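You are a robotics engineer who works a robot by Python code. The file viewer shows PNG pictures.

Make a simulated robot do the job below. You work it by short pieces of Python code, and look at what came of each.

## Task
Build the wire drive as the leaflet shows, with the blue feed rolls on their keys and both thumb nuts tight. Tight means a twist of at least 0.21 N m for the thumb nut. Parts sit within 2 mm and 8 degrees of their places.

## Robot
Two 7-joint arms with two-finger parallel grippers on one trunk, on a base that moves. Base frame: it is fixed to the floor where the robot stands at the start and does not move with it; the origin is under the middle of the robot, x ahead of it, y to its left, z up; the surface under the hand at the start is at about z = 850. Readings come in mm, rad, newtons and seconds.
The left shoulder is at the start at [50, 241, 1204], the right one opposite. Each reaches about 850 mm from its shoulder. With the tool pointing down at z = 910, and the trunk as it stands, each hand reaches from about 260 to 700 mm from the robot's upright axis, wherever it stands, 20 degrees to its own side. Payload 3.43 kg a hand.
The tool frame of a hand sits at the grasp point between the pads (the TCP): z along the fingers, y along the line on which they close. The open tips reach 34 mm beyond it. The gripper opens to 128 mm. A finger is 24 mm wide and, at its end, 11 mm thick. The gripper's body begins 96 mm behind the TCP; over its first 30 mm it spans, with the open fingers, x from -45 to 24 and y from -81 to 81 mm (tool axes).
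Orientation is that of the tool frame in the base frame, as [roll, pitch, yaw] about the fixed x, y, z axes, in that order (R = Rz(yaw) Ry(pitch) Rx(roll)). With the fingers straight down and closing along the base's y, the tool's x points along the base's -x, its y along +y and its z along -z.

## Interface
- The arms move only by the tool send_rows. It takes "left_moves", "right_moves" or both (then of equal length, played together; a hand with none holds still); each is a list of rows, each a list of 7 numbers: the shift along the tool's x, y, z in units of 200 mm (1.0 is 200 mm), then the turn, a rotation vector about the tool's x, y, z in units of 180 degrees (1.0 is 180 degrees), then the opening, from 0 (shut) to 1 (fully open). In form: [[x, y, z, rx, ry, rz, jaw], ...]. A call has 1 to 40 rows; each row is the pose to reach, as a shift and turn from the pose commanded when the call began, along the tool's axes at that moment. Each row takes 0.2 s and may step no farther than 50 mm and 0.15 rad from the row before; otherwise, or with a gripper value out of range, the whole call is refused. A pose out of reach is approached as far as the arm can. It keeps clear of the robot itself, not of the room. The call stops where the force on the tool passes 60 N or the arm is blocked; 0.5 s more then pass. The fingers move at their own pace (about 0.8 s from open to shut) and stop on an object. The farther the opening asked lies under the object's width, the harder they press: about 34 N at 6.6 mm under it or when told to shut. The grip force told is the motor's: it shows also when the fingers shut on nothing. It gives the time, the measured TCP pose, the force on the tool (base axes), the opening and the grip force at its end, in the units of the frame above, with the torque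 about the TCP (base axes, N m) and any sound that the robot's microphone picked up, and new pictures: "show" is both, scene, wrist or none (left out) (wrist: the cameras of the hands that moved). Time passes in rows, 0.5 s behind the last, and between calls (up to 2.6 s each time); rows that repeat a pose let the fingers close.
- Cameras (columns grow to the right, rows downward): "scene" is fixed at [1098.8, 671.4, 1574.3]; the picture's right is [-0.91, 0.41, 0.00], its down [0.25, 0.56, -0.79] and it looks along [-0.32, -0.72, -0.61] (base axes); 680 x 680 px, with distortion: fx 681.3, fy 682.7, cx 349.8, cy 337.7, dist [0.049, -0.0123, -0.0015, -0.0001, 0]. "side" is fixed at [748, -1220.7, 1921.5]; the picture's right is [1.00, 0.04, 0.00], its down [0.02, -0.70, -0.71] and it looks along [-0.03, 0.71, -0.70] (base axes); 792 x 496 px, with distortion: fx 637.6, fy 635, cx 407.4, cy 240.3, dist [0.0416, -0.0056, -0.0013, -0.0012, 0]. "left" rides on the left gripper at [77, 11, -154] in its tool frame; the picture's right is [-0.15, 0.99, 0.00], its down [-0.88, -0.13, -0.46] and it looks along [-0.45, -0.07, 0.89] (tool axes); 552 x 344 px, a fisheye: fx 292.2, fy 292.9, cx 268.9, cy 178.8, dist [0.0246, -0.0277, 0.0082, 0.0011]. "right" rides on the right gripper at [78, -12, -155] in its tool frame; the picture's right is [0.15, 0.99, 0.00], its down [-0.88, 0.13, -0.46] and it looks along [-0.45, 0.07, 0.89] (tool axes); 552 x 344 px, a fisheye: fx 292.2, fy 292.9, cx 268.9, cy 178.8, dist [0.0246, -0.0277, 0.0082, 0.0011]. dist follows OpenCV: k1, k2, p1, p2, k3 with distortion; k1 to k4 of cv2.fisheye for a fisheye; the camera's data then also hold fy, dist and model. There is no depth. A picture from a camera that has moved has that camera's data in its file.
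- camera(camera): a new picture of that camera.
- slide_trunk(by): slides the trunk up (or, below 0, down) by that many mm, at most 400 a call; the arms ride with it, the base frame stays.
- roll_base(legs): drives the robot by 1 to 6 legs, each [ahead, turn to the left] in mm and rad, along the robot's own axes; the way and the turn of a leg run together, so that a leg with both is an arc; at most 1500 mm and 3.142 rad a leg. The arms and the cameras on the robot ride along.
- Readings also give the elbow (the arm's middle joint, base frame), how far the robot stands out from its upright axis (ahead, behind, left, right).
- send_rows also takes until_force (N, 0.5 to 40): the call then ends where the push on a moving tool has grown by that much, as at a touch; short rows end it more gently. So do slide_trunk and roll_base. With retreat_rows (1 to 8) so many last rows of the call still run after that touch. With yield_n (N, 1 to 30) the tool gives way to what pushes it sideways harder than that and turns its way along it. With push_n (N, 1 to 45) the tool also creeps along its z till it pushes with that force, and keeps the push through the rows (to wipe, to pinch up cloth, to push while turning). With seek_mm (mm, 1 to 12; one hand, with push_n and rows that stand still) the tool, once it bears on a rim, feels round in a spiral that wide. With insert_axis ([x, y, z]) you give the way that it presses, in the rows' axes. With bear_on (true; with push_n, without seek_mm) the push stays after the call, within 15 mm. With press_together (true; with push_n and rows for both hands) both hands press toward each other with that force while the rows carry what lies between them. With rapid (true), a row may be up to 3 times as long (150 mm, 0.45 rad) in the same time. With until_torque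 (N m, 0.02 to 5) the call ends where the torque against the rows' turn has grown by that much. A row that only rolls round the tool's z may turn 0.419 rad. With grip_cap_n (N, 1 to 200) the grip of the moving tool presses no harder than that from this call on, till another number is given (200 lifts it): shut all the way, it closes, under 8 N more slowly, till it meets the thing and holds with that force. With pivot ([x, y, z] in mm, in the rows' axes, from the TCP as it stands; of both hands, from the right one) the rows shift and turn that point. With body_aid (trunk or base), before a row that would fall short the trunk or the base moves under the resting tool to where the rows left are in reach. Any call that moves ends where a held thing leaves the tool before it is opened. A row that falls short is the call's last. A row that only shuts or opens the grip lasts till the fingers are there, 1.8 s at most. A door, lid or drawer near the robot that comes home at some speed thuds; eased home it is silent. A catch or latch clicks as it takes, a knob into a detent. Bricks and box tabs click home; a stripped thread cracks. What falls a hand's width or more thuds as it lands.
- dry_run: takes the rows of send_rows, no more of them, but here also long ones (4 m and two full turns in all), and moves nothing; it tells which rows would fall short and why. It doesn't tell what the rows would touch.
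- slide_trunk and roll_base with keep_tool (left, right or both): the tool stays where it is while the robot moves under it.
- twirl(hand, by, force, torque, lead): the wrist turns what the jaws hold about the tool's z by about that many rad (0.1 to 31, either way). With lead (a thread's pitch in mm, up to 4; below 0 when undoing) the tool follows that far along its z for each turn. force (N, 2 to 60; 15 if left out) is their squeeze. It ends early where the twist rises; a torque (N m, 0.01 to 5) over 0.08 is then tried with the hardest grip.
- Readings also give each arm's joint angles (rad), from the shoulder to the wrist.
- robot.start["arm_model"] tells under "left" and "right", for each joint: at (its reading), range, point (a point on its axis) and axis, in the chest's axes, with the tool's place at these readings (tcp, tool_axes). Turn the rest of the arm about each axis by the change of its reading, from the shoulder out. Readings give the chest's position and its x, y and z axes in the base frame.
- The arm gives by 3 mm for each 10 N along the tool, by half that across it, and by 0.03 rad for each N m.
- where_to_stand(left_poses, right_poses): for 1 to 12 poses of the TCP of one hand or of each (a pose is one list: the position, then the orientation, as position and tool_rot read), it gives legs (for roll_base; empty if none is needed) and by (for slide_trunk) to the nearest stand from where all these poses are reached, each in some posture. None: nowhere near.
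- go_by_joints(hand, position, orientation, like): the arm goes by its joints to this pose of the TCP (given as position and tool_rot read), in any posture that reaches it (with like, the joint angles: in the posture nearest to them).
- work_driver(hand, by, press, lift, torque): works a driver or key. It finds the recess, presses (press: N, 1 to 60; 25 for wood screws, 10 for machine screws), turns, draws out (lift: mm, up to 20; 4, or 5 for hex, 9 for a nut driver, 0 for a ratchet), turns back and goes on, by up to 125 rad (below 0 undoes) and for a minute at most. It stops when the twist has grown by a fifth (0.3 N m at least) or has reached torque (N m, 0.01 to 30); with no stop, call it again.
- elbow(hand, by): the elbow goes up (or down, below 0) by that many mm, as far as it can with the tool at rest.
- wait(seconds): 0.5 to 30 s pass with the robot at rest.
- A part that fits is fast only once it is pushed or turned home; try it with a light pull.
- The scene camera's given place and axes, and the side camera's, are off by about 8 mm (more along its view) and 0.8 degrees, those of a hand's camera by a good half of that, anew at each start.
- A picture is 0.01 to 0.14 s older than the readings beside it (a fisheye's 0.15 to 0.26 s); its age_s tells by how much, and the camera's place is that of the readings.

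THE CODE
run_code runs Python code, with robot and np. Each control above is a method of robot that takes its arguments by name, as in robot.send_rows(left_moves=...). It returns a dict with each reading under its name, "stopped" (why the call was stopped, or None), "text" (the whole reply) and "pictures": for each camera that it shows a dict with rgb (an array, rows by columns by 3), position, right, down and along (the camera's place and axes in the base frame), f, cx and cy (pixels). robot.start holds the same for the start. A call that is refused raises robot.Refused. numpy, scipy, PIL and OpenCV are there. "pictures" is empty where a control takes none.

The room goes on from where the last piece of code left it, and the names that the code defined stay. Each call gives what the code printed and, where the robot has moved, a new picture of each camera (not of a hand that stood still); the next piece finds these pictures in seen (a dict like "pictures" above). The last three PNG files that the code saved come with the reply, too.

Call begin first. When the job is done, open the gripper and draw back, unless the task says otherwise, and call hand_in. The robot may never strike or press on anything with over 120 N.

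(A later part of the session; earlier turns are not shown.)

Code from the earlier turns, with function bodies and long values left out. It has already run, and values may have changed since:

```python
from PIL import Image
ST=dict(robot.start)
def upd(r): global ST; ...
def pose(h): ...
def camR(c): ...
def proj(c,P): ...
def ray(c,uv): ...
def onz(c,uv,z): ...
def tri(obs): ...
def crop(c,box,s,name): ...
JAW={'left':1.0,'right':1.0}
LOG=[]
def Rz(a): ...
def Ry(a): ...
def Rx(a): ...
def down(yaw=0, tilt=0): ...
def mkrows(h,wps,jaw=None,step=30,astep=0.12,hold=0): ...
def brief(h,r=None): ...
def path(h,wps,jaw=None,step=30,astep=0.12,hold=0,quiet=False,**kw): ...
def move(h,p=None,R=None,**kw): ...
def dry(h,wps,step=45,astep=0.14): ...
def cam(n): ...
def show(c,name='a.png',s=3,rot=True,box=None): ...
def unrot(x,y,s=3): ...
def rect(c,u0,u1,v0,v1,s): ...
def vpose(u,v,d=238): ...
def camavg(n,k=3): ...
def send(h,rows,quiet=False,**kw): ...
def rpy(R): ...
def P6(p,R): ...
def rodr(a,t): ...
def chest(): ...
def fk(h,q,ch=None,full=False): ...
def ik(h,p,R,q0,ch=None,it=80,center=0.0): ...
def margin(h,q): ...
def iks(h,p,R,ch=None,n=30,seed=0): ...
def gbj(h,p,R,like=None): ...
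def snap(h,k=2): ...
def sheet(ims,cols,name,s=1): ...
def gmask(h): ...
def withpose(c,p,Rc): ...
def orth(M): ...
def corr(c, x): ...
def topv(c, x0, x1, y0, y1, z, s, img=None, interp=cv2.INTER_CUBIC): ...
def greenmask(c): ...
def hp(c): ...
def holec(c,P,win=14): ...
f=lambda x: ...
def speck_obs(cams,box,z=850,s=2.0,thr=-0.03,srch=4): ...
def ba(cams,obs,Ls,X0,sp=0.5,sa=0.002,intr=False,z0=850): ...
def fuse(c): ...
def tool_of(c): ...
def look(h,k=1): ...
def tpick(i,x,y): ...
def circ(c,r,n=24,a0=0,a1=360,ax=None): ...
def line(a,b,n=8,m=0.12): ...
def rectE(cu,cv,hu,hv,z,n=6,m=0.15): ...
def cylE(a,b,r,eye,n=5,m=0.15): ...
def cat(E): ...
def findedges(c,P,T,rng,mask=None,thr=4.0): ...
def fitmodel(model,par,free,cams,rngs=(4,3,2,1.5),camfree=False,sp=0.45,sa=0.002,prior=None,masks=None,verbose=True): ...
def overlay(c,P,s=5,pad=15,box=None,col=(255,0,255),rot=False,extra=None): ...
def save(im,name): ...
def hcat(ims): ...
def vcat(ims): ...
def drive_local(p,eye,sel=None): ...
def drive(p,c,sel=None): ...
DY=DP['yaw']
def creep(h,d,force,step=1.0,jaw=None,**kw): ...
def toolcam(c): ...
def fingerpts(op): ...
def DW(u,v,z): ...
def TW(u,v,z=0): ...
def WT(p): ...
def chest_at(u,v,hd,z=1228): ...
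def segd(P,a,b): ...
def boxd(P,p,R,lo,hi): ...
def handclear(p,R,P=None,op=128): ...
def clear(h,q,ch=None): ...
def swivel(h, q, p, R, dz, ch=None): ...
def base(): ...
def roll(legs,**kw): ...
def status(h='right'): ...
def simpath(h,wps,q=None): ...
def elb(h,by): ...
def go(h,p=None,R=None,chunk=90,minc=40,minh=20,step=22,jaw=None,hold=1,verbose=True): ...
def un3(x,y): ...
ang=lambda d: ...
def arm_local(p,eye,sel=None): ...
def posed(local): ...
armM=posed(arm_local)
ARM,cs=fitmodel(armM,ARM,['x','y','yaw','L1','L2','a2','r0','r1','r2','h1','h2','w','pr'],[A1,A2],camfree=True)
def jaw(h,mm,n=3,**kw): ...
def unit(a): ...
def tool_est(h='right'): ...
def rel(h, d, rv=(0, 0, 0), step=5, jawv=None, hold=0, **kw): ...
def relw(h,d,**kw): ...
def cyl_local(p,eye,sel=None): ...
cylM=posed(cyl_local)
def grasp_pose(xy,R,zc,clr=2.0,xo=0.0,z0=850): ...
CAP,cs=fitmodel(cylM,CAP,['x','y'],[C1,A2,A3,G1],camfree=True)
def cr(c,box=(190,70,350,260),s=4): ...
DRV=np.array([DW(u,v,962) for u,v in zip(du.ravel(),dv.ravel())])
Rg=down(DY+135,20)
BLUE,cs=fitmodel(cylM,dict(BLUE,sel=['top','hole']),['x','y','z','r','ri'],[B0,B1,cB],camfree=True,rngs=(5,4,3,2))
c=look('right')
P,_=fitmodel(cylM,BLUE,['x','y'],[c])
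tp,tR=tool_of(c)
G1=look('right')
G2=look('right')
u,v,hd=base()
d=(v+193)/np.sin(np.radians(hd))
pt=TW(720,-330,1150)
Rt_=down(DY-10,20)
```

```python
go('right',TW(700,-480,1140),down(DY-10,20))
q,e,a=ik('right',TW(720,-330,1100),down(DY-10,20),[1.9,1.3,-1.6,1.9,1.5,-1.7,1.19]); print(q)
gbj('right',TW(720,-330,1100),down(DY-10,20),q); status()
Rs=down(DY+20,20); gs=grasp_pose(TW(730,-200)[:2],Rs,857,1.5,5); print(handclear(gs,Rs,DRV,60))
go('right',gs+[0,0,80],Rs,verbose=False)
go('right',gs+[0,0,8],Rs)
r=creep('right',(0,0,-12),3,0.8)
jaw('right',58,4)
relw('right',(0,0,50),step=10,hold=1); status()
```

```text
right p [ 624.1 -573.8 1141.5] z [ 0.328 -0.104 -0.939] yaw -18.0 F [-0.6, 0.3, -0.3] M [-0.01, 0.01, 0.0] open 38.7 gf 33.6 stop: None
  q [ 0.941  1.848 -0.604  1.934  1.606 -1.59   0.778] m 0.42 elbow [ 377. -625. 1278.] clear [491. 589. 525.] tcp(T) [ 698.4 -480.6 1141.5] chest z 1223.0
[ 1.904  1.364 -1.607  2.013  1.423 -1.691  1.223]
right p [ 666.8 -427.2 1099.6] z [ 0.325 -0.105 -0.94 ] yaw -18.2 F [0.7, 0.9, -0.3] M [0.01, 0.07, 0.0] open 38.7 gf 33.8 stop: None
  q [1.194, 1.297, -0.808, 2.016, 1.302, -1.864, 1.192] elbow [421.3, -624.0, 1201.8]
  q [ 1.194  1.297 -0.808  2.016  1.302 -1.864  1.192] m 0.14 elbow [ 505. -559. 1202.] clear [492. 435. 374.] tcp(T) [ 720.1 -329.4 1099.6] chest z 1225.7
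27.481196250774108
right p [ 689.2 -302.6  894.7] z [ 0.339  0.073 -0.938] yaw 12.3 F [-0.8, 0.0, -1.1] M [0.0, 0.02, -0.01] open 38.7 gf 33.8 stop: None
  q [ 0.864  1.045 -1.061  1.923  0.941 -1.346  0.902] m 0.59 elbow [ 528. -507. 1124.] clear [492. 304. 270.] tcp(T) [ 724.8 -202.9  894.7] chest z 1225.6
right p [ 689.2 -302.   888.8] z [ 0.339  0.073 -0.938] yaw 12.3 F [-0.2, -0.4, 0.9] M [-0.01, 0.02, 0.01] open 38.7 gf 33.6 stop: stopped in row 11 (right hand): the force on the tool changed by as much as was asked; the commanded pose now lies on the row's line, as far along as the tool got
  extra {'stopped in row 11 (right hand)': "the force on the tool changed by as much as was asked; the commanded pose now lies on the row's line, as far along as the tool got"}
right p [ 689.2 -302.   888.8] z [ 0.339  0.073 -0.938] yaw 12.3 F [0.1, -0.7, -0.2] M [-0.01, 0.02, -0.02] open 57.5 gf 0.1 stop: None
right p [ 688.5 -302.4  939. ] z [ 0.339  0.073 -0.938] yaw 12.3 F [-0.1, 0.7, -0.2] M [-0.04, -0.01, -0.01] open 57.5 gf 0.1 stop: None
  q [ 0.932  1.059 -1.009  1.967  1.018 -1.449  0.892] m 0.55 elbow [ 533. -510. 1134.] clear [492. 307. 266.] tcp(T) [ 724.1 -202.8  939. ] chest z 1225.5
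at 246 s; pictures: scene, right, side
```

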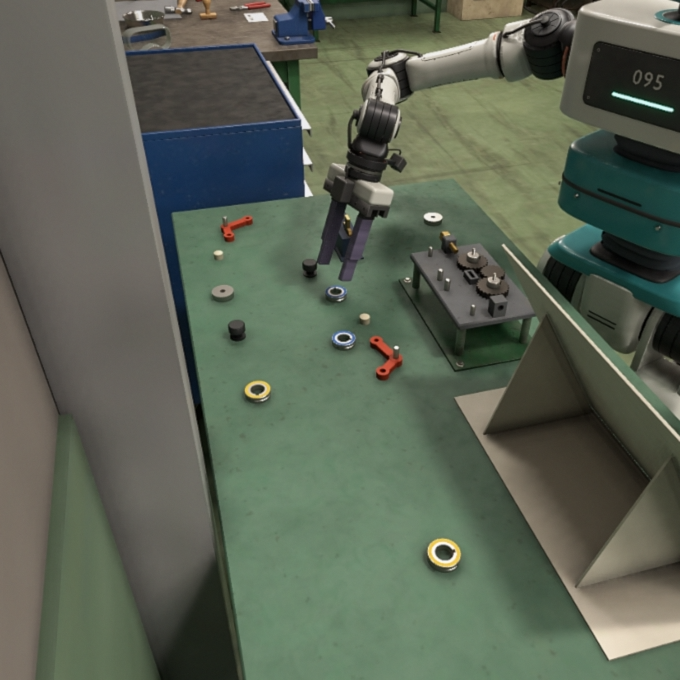

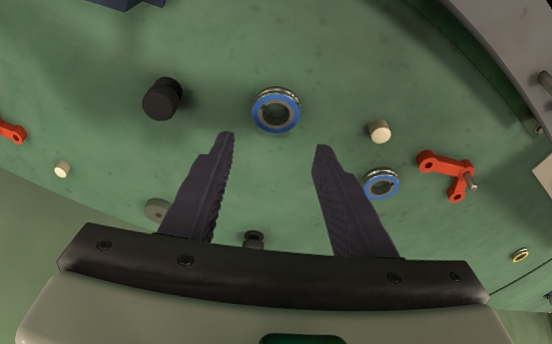

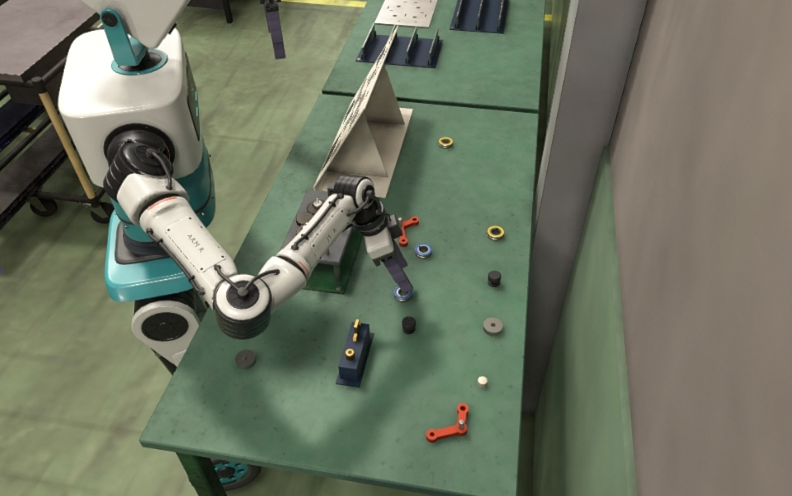

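```python
FV=[]
go('right',TW(800,-250,990),down(DY,20),jaw=1.0,verbose=False)
for u,v,yw in[(890,-140,15),(900,-270,0),(895,-400,-5),(865,-505,-10)]:
    go('right',TW(u,v,950),down(DY+yw,20),hold=2); FV.append(look('right'))
sheet([c['rgb'] for c in FV],2,'a.png',1.7)
```

```text
right p [ 861.9 -264.3  949.4] z [ 0.341  0.037 -0.939] yaw 6.6 F [-0.2, 0.1, -0.4] M [-0.05, 0.01, -0.04] open 127.7 gf 0.1 stop: None
  q [ 1.211  0.583 -1.037  1.061  0.962 -1.401  0.553] m 0.61 elbow [ 592. -360. 1144.] clear [427. 310. 280.] tcp(T) [ 890.5 -140.7  949.4] chest z 1225.9
right p [ 853.9 -393.   951.4] z [ 0.337 -0.047 -0.94 ] yaw -7.9 F [1.3, -0.3, 0.6] M [-0.03, 0.0, -0.03] open 127.7 gf 0.0 stop: None
  q [ 1.148  0.834 -0.99   1.169  0.997 -1.415  0.668] m 0.59 elbow [ 571. -443. 1144.] clear [477. 404. 379.] tcp(T) [ 900.6 -269.3  951.4] chest z 1224.6
right p [ 827.6 -521.7  950.1] z [ 0.336 -0.076 -0.939] yaw -13.2 F [0.1, 0.2, -0.8] M [0.02, 0.01, 0.0] open 127.7 gf 0.0 stop: None
  q [ 1.028  1.086 -0.901  1.21   1.094 -1.349  0.569] m 0.66 elbow [ 535. -509. 1154.] clear [491. 511. 485.] tcp(T) [ 892.6 -400.4  950.1] chest z 1224.6
right p [ 788.2 -622.1  948.8] z [ 0.324 -0.108 -0.94 ] yaw -17.9 F [-0.3, -0.7, 0.2] M [0.02, 0.0, -0.03] open 127.7 gf 0.1 stop: None
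  q [ 0.932  1.307 -0.902  1.225  1.239 -1.255  0.503] m 0.75 elbow [ 496. -564. 1180.] clear [491. 591. 567.] tcp(T) [ 867.7 -505.3  948.8] chest z 1225.1
at 255 s; pictures: scene, right, side, a.png
```

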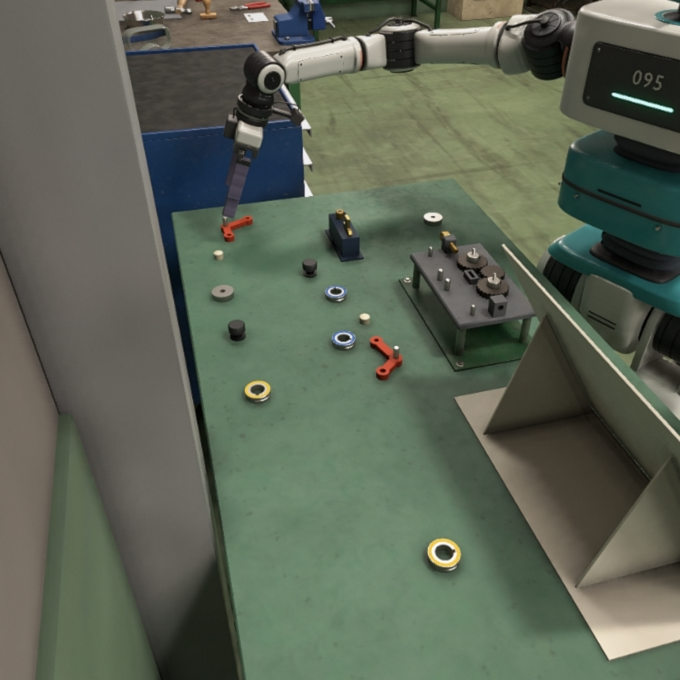

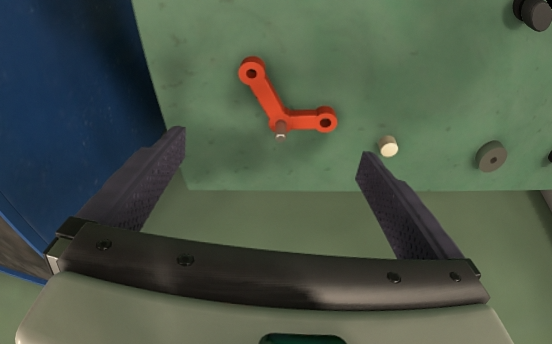

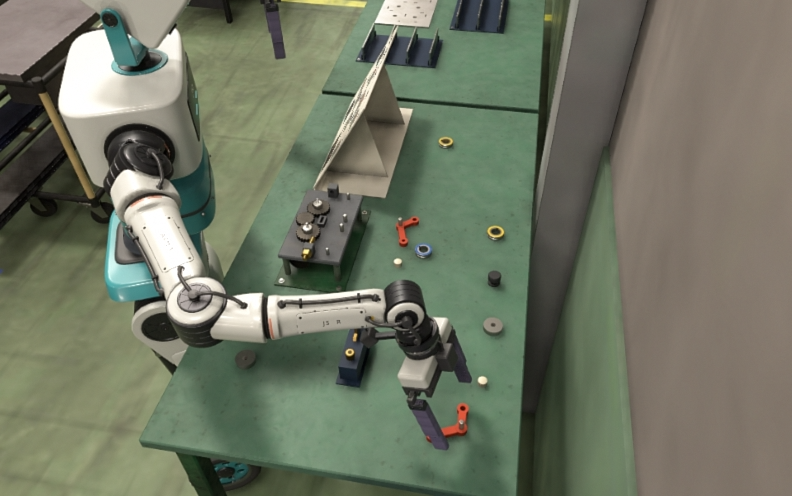

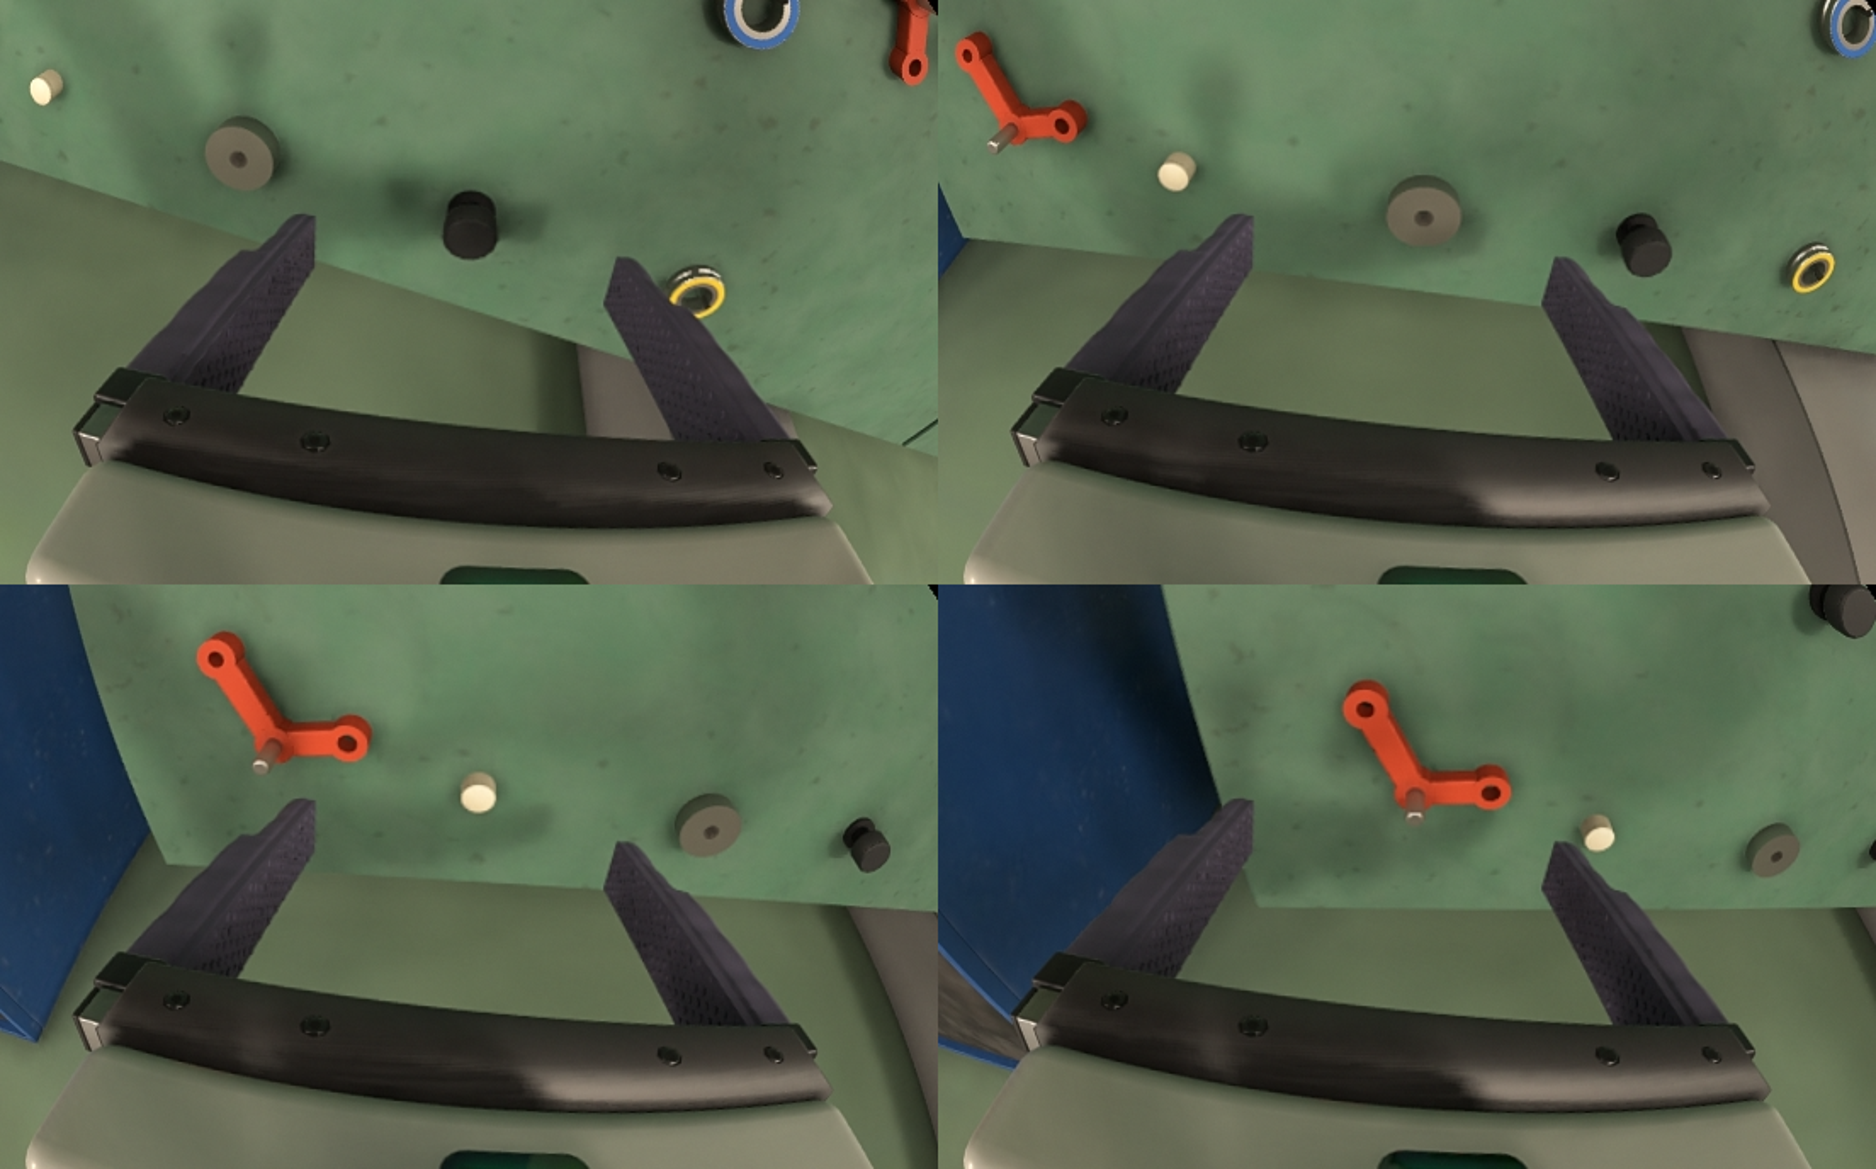

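```python
c=FV[3]; Pp=onz(c,(280,121),860); Pl=onz(c,(251.5,73),860); Ps=onz(c,(326,122.5),860)
print(WT(Pp),ang(Pl-Pp)-DY,ang(Ps-Pp)-DY)
ARML=dict(ARM,x=Pp[0],y=Pp[1],yaw=ang(Pl-Pp),a2=-111)
ARML,cs=fitmodel(armM,ARML,['x','y','yaw','L1','L2','a2','r0','r1','r2','h1','h2','w','t','z'],[FV[3],FV[2],FV[1]],camfree=True)
ims=[overlay(c,armM(ARML,c)[0],6) for c in cs]
P=onz(FV[2],(281.5,123),862); CAPA=dict(CAP,x=P[0],y=P[1]); CAPA,cs=fitmodel(cylM,CAPA,['x','y'],FV[1:],camfree=True); ims2=[overlay(cs[1],cylM(CAPA,cs[1])[0],8)]
P=onz(FV[1],(285.5,128),861); RG=dict(x=P[0],y=P[1],z=861,yaw=0,r=20,h=11,ri=4.7); RG,cs=fitmodel(cylM,RG,['x','y','z','r','h','ri'],FV[:3],camfree=True); ims2+=[overlay(cs[1],cylM(RG,cs[1])[0],8)]
P=onz(FV[0],(276.5,139),878); NB=dict(x=P[0],y=P[1],z=878,yaw=0,r=13,h=28,rb=13); NB,cs=fitmodel(cylM,NB,['x','y','z','r','h','rb'],FV[:3],camfree=True)
for c in cs:
    c2=dict(c,rgb=(255*(c['rgb']/255.)**0.55).astype(np.uint8)); ims2+=[overlay(c2,cylM(NB,c)[0],8,pad=8)]
save(vcat([hcat(ims),hcat(ims2)]),'a.png')
for o in(ARML,CAPA,RG,NB): print(WT([o['x'],o['y'],o['z']]))
```

```text
[ 891.695 -504.442  860.   ] -155.68715848763998 88.11722505820593
x=814.67(0.74) y=-623.99(0.71) yaw=-164.04(0.23) L1=55.12(0.31) L2=41.41(0.30) a2=-108.32(0.49) r0=10.96(0.22) r1=10.62(0.12) r2=7.96(0.17) h1=4.17(0.08) h2=7.75(0.14) w=6.80(0.14) t=11.28(0.29) z=860.71(1.15) | n 262 med|r| 0.18
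x=857.71(0.50) y=-521.91(0.44) | n 108 med|r| 0.11
x=886.14(0.92) y=-385.69(0.43) z=861.29(1.14) r=19.89(0.12) h=11.94(0.25) ri=5.03(0.09) | n 164 med|r| 0.10
x=896.96(1.16) y=-256.46(0.84) z=874.69(1.32) r=13.91(0.13) h=26.00(0.48) rb=13.16(0.31) | n 111 med|r| 0.16
[ 894.168 -503.503  860.707]
[ 922.462 -396.397  862.   ]
[ 931.494 -257.532  861.287]
[ 924.074 -128.059  874.694]
at 255 s; pictures: none, as the robot has not moved
```

View /workdir/runs/start0/a.png

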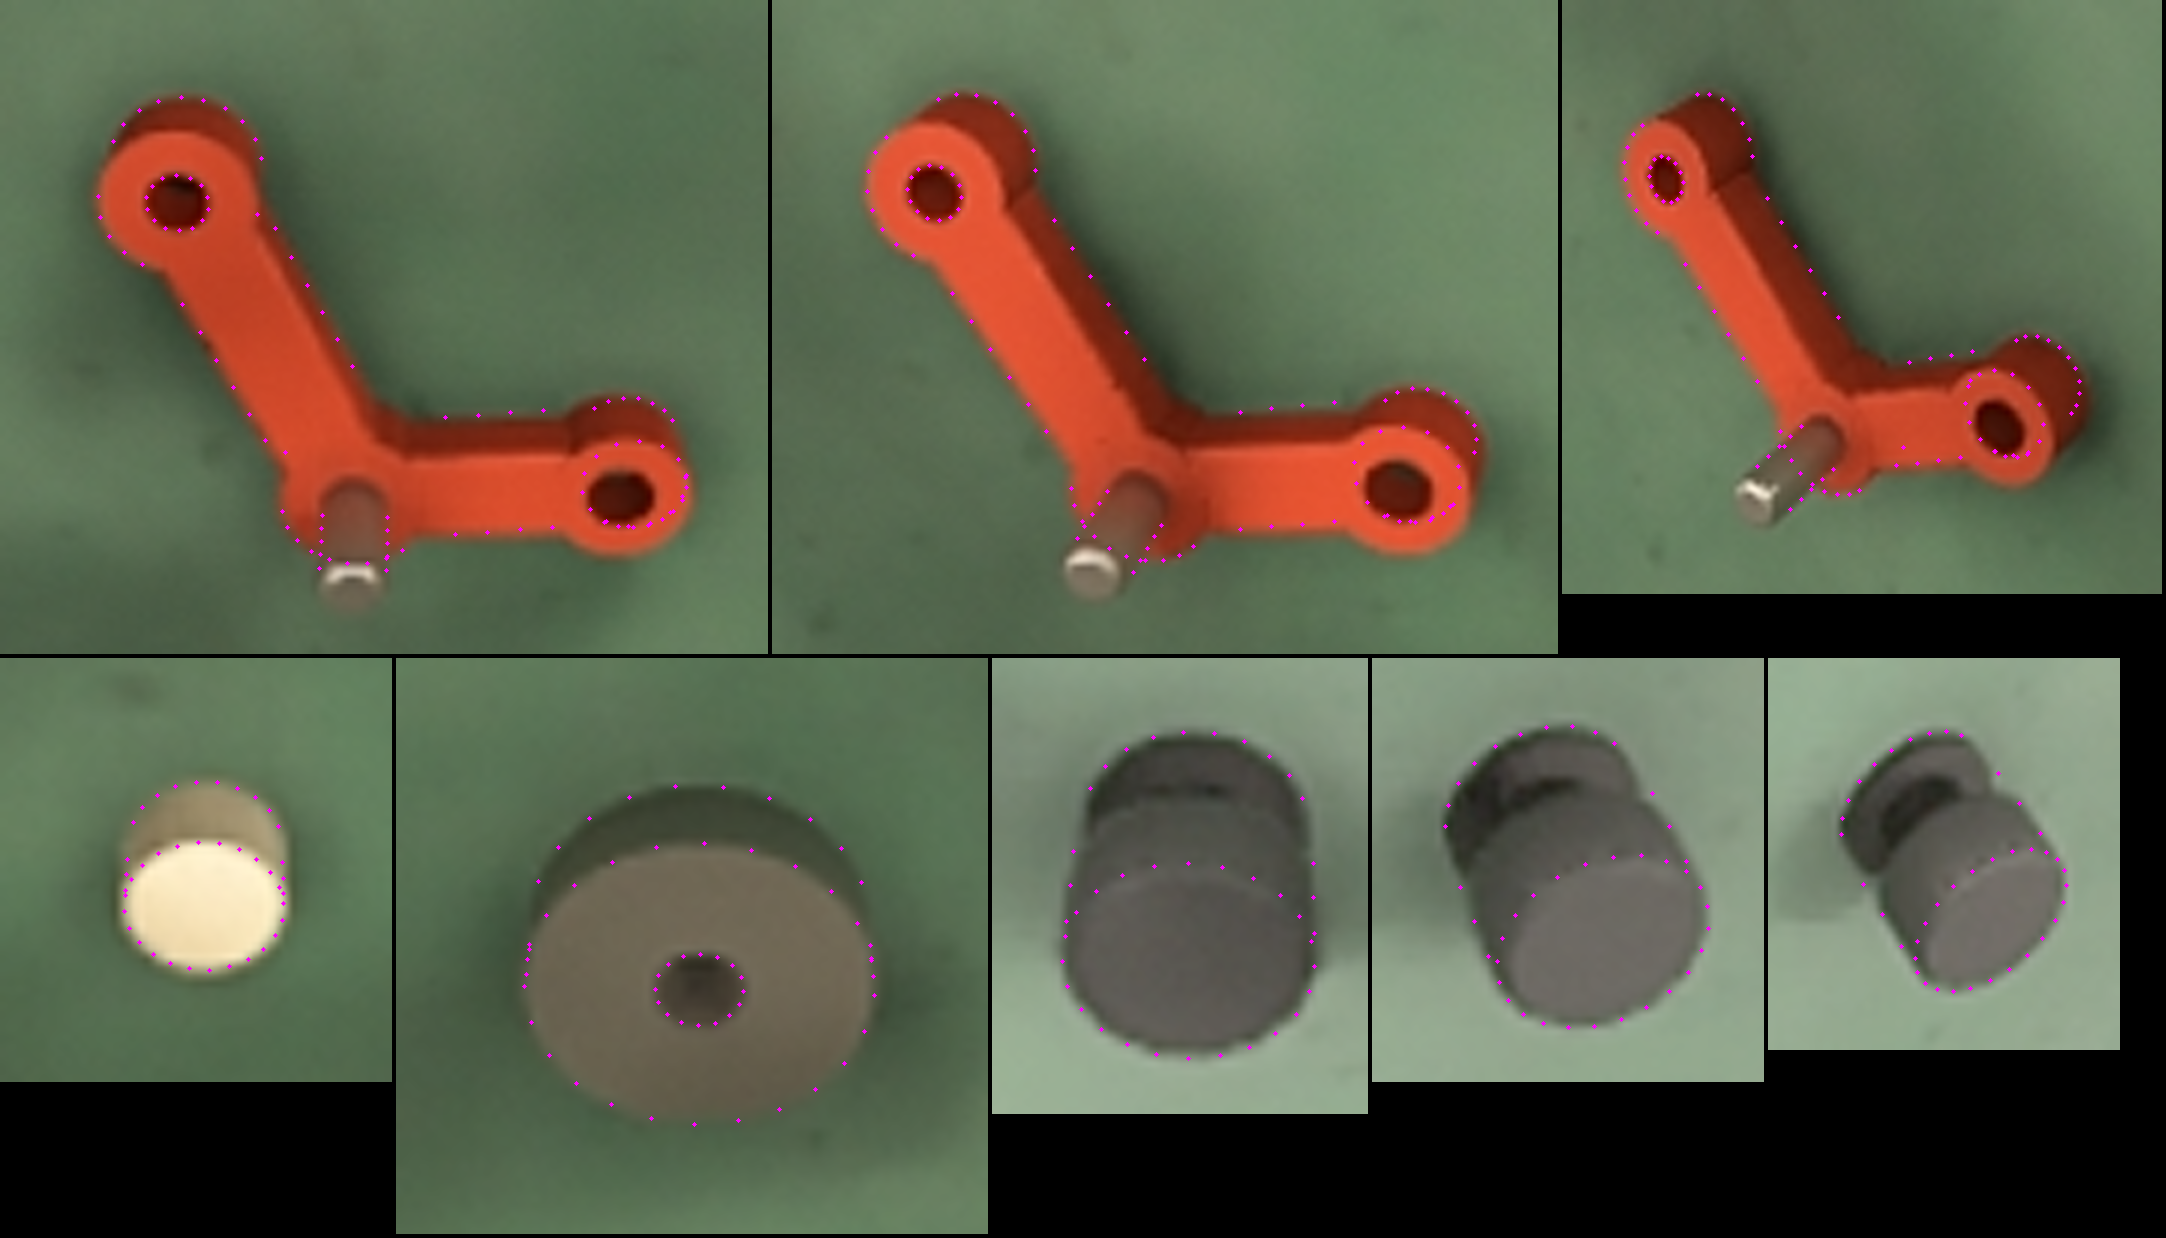

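```python
def save(im,name):
    im=Image.fromarray(im); k=min(1,1950/max(im.size))
    if k<1: im=im.resize((int(im.width*k),int(im.height*k)),Image.LANCZOS)
    im.save(name)
def arm_local(p,eye,sel=None):
    d2=unit(p['a2']); n2=np.array([-d2[1],d2[0],0]); d1=np.array([1.,0,0]); n1=np.array([0,1.,0])
    E={}
    E['h1']=[circ(d1*p['L1'],p['h1'],14)]; E['h2']=[circ(d2*p['L2'],p['h2'],14)]
    def sil(e,t):
        P,T=e; N=np.c_[T[:,1],-T[:,0],0*T[:,0]]; f=((eye-P)*N).sum(1)>0; P=P.copy(); P[f,2]-=t; return P,T
    E['b1']=[circ(d1*p['L1'],p['r1'],16,-125,125)]; E['b2']=[circ(d2*p['L2'],p['r2'],16,p['a2']-125,p['a2']+125)]
    m=p['a2']/2+180; E['b0']=[sil(circ((0,0,0),p['r0'],8,m-50,m+50),p['t'])]
    E['l1']=[line(d1*12-n1*p['w'],d1*(p['L1']-10)-n1*p['w'],6),line(d1*(p['L1']-10)+n1*p['w'],d1*12+n1*p['w'],6)]
    E['l2']=[line(d2*12-n2*p['w'],d2*(p['L2']-10)-n2*p['w'],4),line(d2*(p['L2']-10)+n2*p['w'],d2*12+n2*p['w'],4)]
    E['pin']=cylE((0,0,0),(0,0,p['ph']),p['pr'],eye,5,0.15)
    return cat([e for k in E if sel is None or k in sel for e in E[k]])
armM=posed(arm_local)
c=FV[3]; Pp=onz(c,(280,122),862); Pl=onz(c,(251.5,73.3),862); Ps=onz(c,(326,122.3),862)
ARML=dict(ARM,x=Pp[0],y=Pp[1],z=862,t=12,yaw=ang(Pl-Pp),a2=ang(Ps-Pp)-ang(Pl-Pp)-360,L1=np.linalg.norm(Pl-Pp),L2=np.linalg.norm(Ps-Pp),r0=10.5,r1=10.3,r2=10.3,h1=4,h2=5,w=6.9,pr=4.5,ph=20)
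ARML,cs=fitmodel(armM,ARML,['x','y','yaw','L1','L2','a2','r0','r1','r2','h1','h2','w','pr'],[FV[3],FV[2]],camfree=True,rngs=(2.5,2,1.5))
ims=[overlay(c,armM(ARML,c)[0],6) for c in cs]
def armgrasp(P,R,clr=2.0,xo=0,s=28):
    return grasp_pose((np.array([P['x'],P['y'],0])+unit(P['yaw'])*s)[:2],R,858,clr,xo)
Rg=down(ARML['yaw']+180,12); g=armgrasp(ARML,Rg)
go('right',g+[0,0,60],Rg,jaw=36/128,verbose=False)
go('right',g+[0,0,20],Rg,hold=2)
c=look('right'); P,_=fitmodel(armM,ARML,['x','y','yaw'],[c],rngs=(3,2,1.5)); tp,tR=tool_of(c); d=armgrasp(P,Rg)-tp; print(d)
ims.append(overlay(c,armM(P,c)[0],6))
assert np.linalg.norm(d[:2])<4
relw('right',d,step=3,until_force=4)
jaw('right',0,5)
relw('right',(0,0,40),step=8,hold=1); G2=look('right')
save(hcat(ims+[cr(G2,s=3)]),'a.png')
```

```text
x=812.88(0.61) y=-622.77(0.53) yaw=-163.00(0.26) L1=53.88(0.25) L2=38.89(0.21) a2=-114.60(0.56) r0=11.80(0.28) r1=10.54(0.09) r2=10.48(0.10) h1=4.14(0.09) h2=4.96(0.10) w=7.15(0.10) pr=4.82(0.20) | n 190 med|r| 0.11
right p [ 779.1 -633.3  908.1] z [ 0.199  0.063 -0.978] yaw 16.9 F [0.6, 0.9, -0.5] M [0.01, 0.02, 0.02] open 36.0 gf 0.1 stop: None
  q [ 0.937  1.19  -0.864  0.89   1.412 -1.321 -0.386] m 0.69 elbow [ 515. -539. 1158.] clear [492. 608. 609.] tcp(T) [ 860.3 -517.7  908.1] chest z 1225.1
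x=812.79(0.10) y=-622.80(0.17) yaw=-163.53(0.20) | n 73 med|r| 0.26
[  1.349   0.126 -19.033]
right p [ 780.6 -632.9  888. ] z [ 0.199  0.063 -0.978] yaw 16.9 F [-0.1, 0.4, -0.4] M [0.03, -0.02, 0.01] open 36.0 gf 0.1 stop: None
right p [ 780.6 -633.   888.1] z [ 0.198  0.064 -0.978] yaw 16.8 F [0.3, 0.2, -0.6] M [-0.03, -0.03, 0.01] open 14.1 gf 34.1 stop: None
right p [ 778.9 -633.6  927.7] z [ 0.199  0.063 -0.978] yaw 16.9 F [-0.4, -0.5, -0.3] M [0.0, 0.03, -0.02] open 14.1 gf 33.8 stop: None
at 262 s; pictures: scene, right, side, a.png
```

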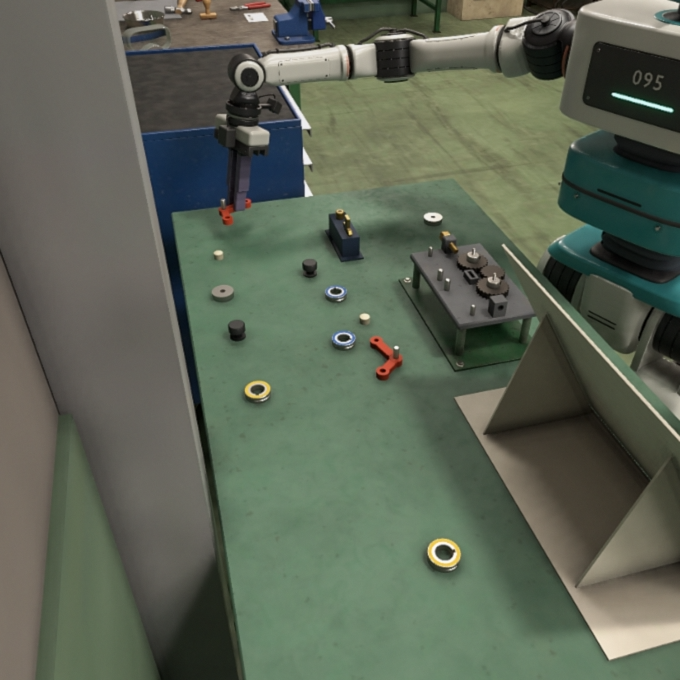

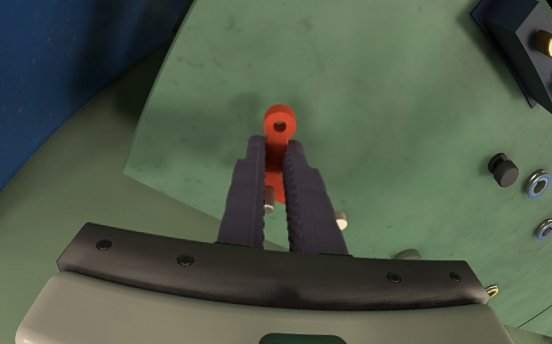

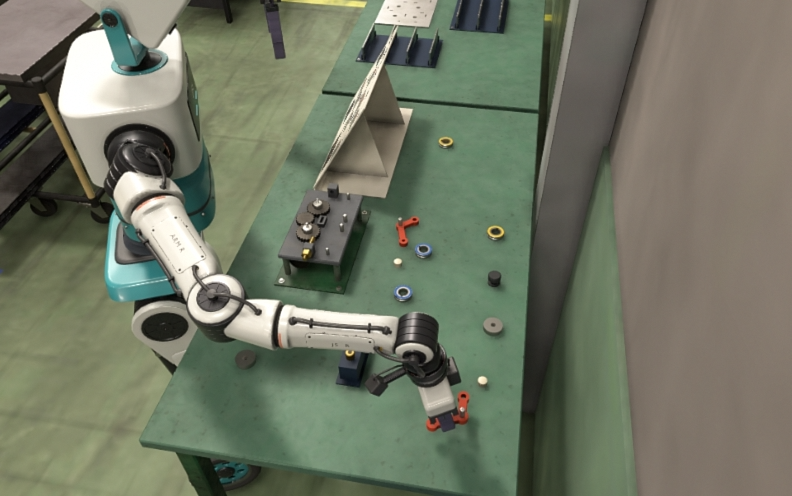

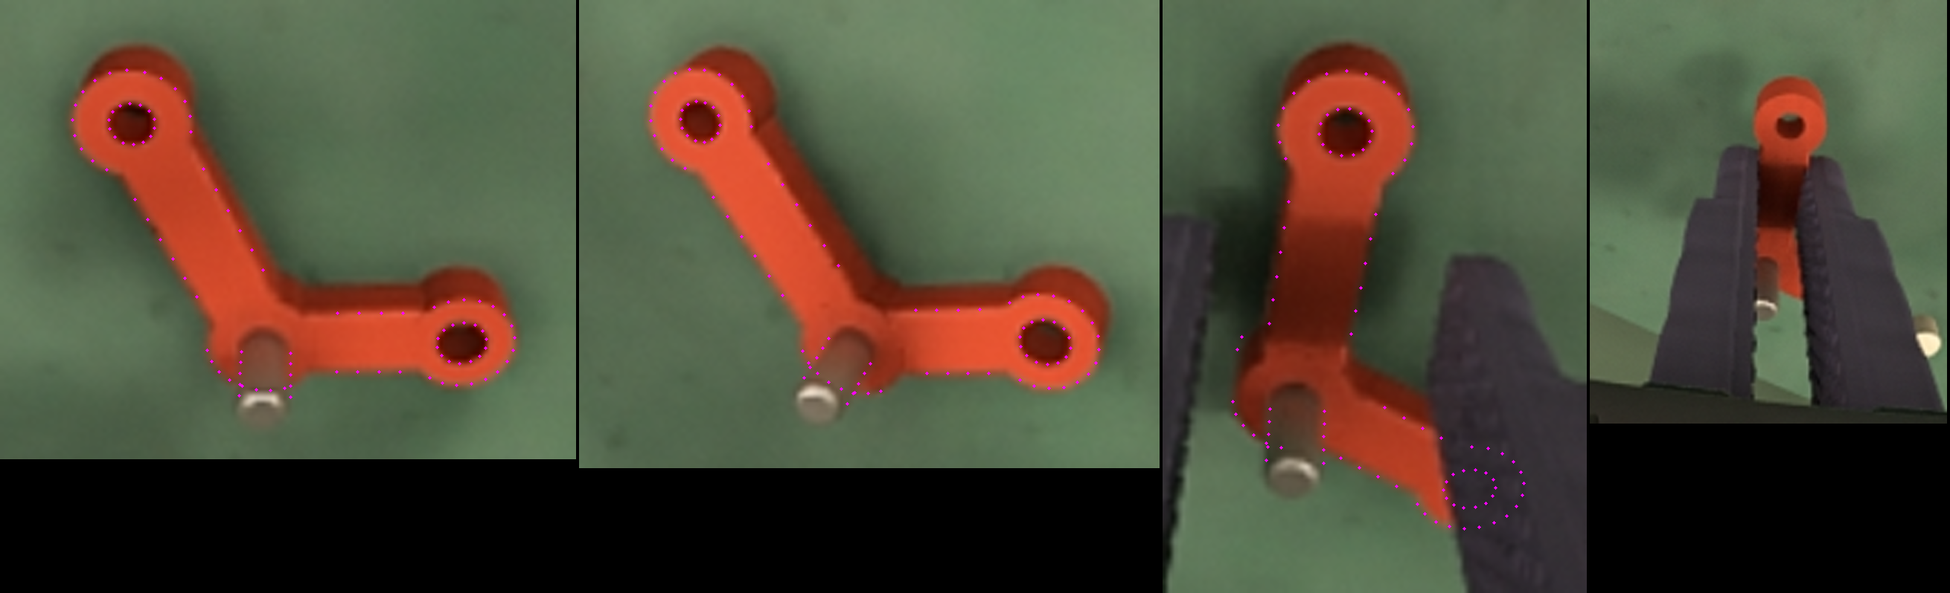

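```python
def place(g,R,op,lift=45,force=2.5):
    go('right',g+[0,0,70],R,verbose=False)
    go('right',g+[0,0,7],R,verbose=False)
    r=creep('right',(0,0,-12),force,0.8,quiet=True)
    assert r['stopped'],'no touch'
    jaw('right',op,4,quiet=True)
    relw('right',(0,0,lift),step=10,hold=2,quiet=True)
    return look('right')
def pickcyl(O,R,zc,op,clr=2.0,xo=0,hover=20,lift=40,shut=0,**kw):
    g=grasp_pose((O['x'],O['y']),R,zc,clr,xo)
    go('right',g+[0,0,hover+45],R,jaw=op/128,verbose=False)
    go('right',g+[0,0,hover],R,hold=3,verbose=False)
    c=look('right'); P,_=fitmodel(cylM,O,['x','y'],[c],rngs=(4,3,2,1.5)); tp,tR=tool_of(c); d=grasp_pose((P['x'],P['y']),R,zc,clr,xo)-tp; print('corr',d)
    im=overlay(c,cylM(P,c)[0],6); save(im,'a.png')
    assert np.linalg.norm(d[:2])<4.5
    r=relw('right',d,step=3,until_force=4,quiet=True); assert not r['stopped']
    jaw('right',shut,6,**kw); g1=look('right')
    relw('right',(0,0,lift),step=8,hold=2); g2=look('right')
    return P,g1,g2,hcat([im,cr(g1,s=3),cr(g2,s=3)])
_s0=send
def send(h,rows,quiet=False,**kw):
    r=upd(robot.send_rows(**{h+'_moves':rows},**kw)); JAW[h]=rows[-1][6]; LOG.append(r['text'])
    extra={k:v for k,v in r.items() if k not in robot.start and k!='pictures' and 'mean force' not in k and 'joints allow' not in k and not k.startswith('stopped in')}
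    if not quiet or r['stopped']: brief(h,r)
    if extra: print('  extra',extra)
    return r
def brief(h,r=None):
    r=r or ST
    p,R=pose(h); s=r.get('stopped')
    print(h,'p',p,'z',R[:,2],'yaw %.1f'%np.degrees(np.arctan2(-R[0,1],R[1,1])),'F',ST.get(h+'_mean force',ST[h+'_ft_force']) if h+'_mean force' in r else ST[h+'_ft_force'],'M',ST[h+'_moment'],'open',ST[h+'_opening'],'gf',ST[h+'_gripper_force'],'' if not s else 'STOP: '+s.split('; the commanded pose')[0])
Rs=down(DY-66,12); cA=place(grasp_pose(TW(790,-420)[:2],Rs,858),Rs,30)
Rg=down(DY-5,20)
P,g1,g2,im=pickcyl(CAPA,Rg,858,36,xo=3)
save(hcat([im,cr(cA,s=3)]),'a.png')
```

```text
right p [ 720.9 -520.4  888.5] z [ 0.058 -0.195 -0.979] yaw -74.0 F [0.8, 0.2, 1.0] M [0.0, -0.05, 0.01] open 14.1 gf 34.4 STOP: stopped in row 13 (right hand): the force on the tool changed by as much as was asked
x=857.25(0.12) y=-521.23(0.10) | n 40 med|r| 0.17
corr [ -0.999  -0.048 -19.628]
right p [ 849.7 -519.2  888.2] z [ 0.329 -0.079 -0.941] yaw -12.9 F [-0.02, -0.17, -0.11] M [0.03, -0.01, -0.02] open 16.4 gf 34.0 
right p [ 849.8 -519.2  927.7] z [ 0.329 -0.079 -0.941] yaw -12.9 F [-0.09, -0.27, -0.03] M [0.0, 0.02, -0.05] open 16.4 gf 33.9
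at 282 s; pictures: scene, right, side, a.png
```

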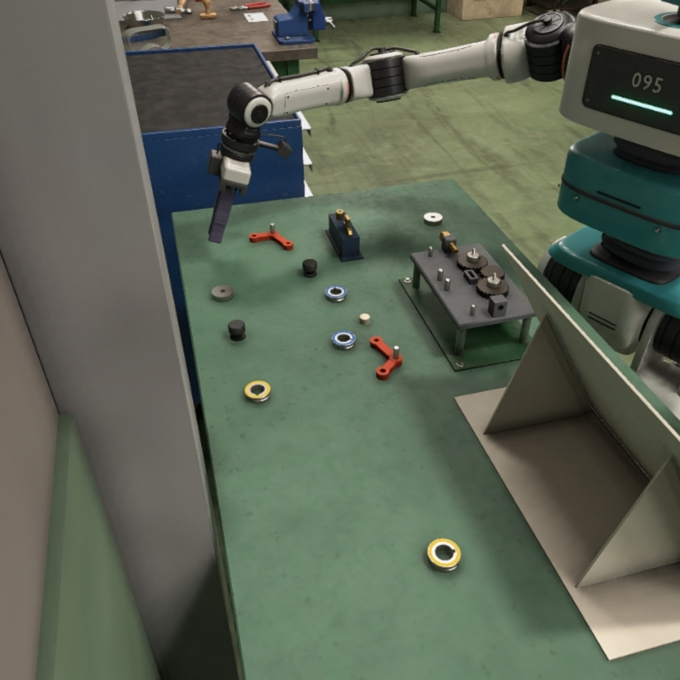

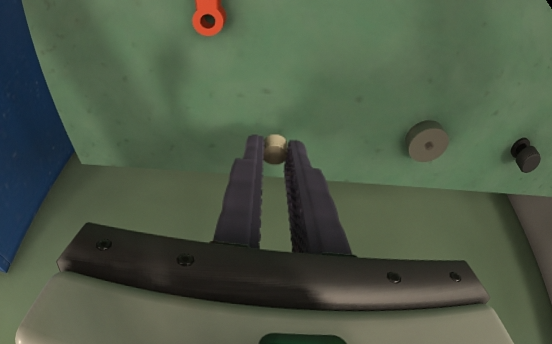

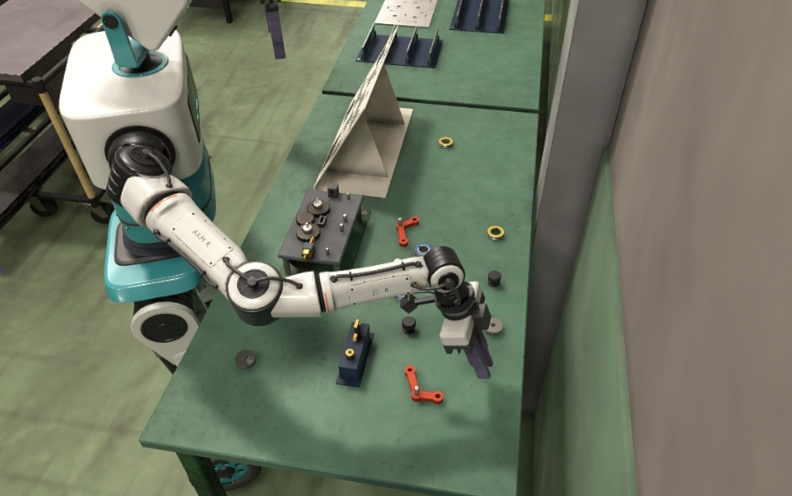

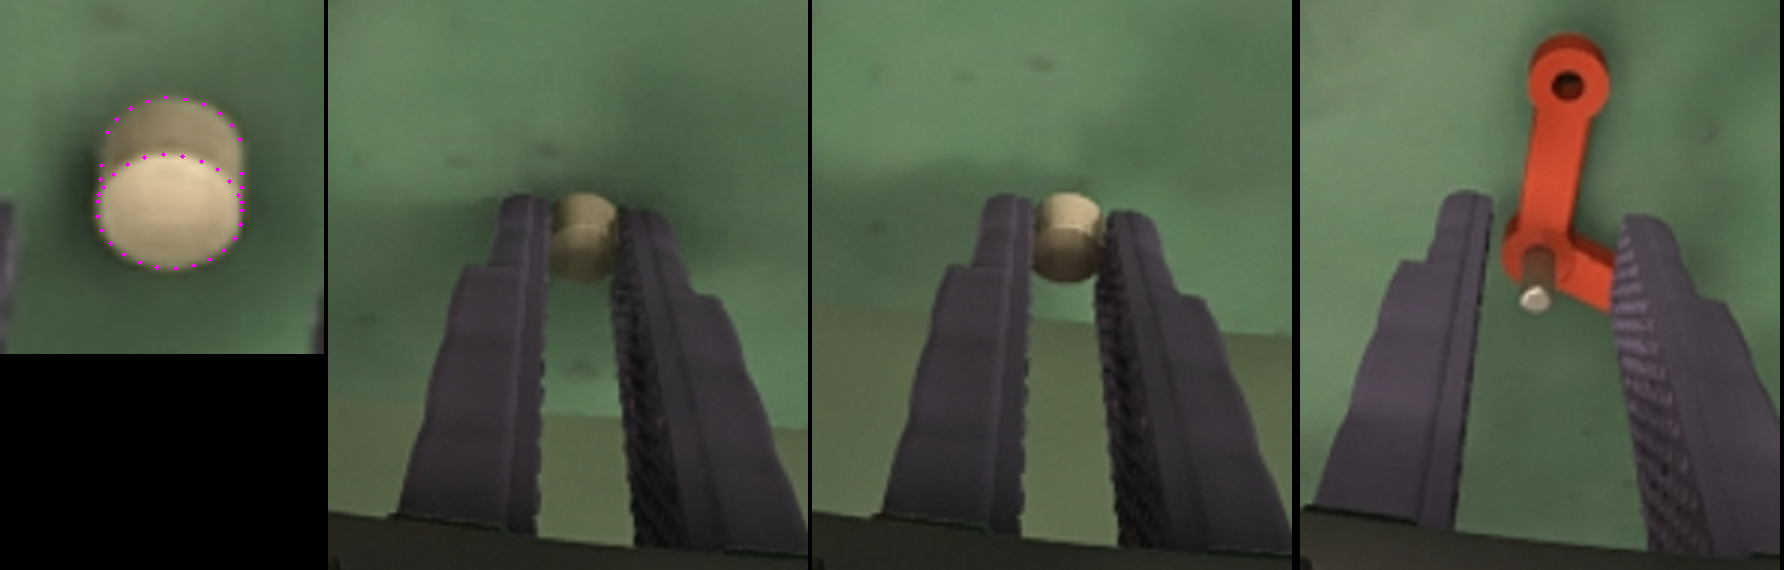

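```python
Rs=down(DY,20); c1=place(grasp_pose(TW(825,-335)[:2],Rs,858,2,3),Rs,32)
RG.update(z=862,h=12,r=20,ri=5)
Rg=down(DY+5,22)
P,g1,g2,im=pickcyl(RG,Rg,858,58,clr=1.8,xo=3)
Rs=down(DY+5,22); c2=place(grasp_pose(TW(820,-235)[:2],Rs,858,1.8,3),Rs,56)
save(hcat([cr(c1,s=3),im,cr(c2,s=3)]),'a.png')
```

```text
right p [ 761.9 -445.4  887.7] z [ 0.341 -0.051 -0.939] yaw -8.1 F [0.1, -0.2, 0.5] M [0.01, 0.03, 0.01] open 16.4 gf 34.1 STOP: stopped in row 12 (right hand): the force on the tool changed by as much as was asked
x=885.85(0.13) y=-385.31(0.11) | n 43 med|r| 0.18
corr [ -1.745   0.001 -19.839]
right p [ 874.9 -383.9  887.8] z [ 0.374 -0.018 -0.927] yaw -3.4 F [0.13, -0.17, 0.13] M [0.01, 0.03, 0.02] open 37.8 gf 33.9 
right p [ 877.2 -384.4  928.8] z [ 0.376 -0.018 -0.926] yaw -3.4 F [0.15, -0.29, -0.82] M [0.03, 0.03, -0.01] open 37.8 gf 34.0 
right p [ 770.5 -347.4  887.4] z [ 0.373 -0.02  -0.928] yaw -2.8 F [-0.1, 0.7, -0.7] M [0.01, -0.01, -0.02] open 37.8 gf 33.2 STOP: stopped in row 11 (right hand): the force on the tool changed by as much as was asked
at 307 s; pictures: scene, right, side, a.png
```

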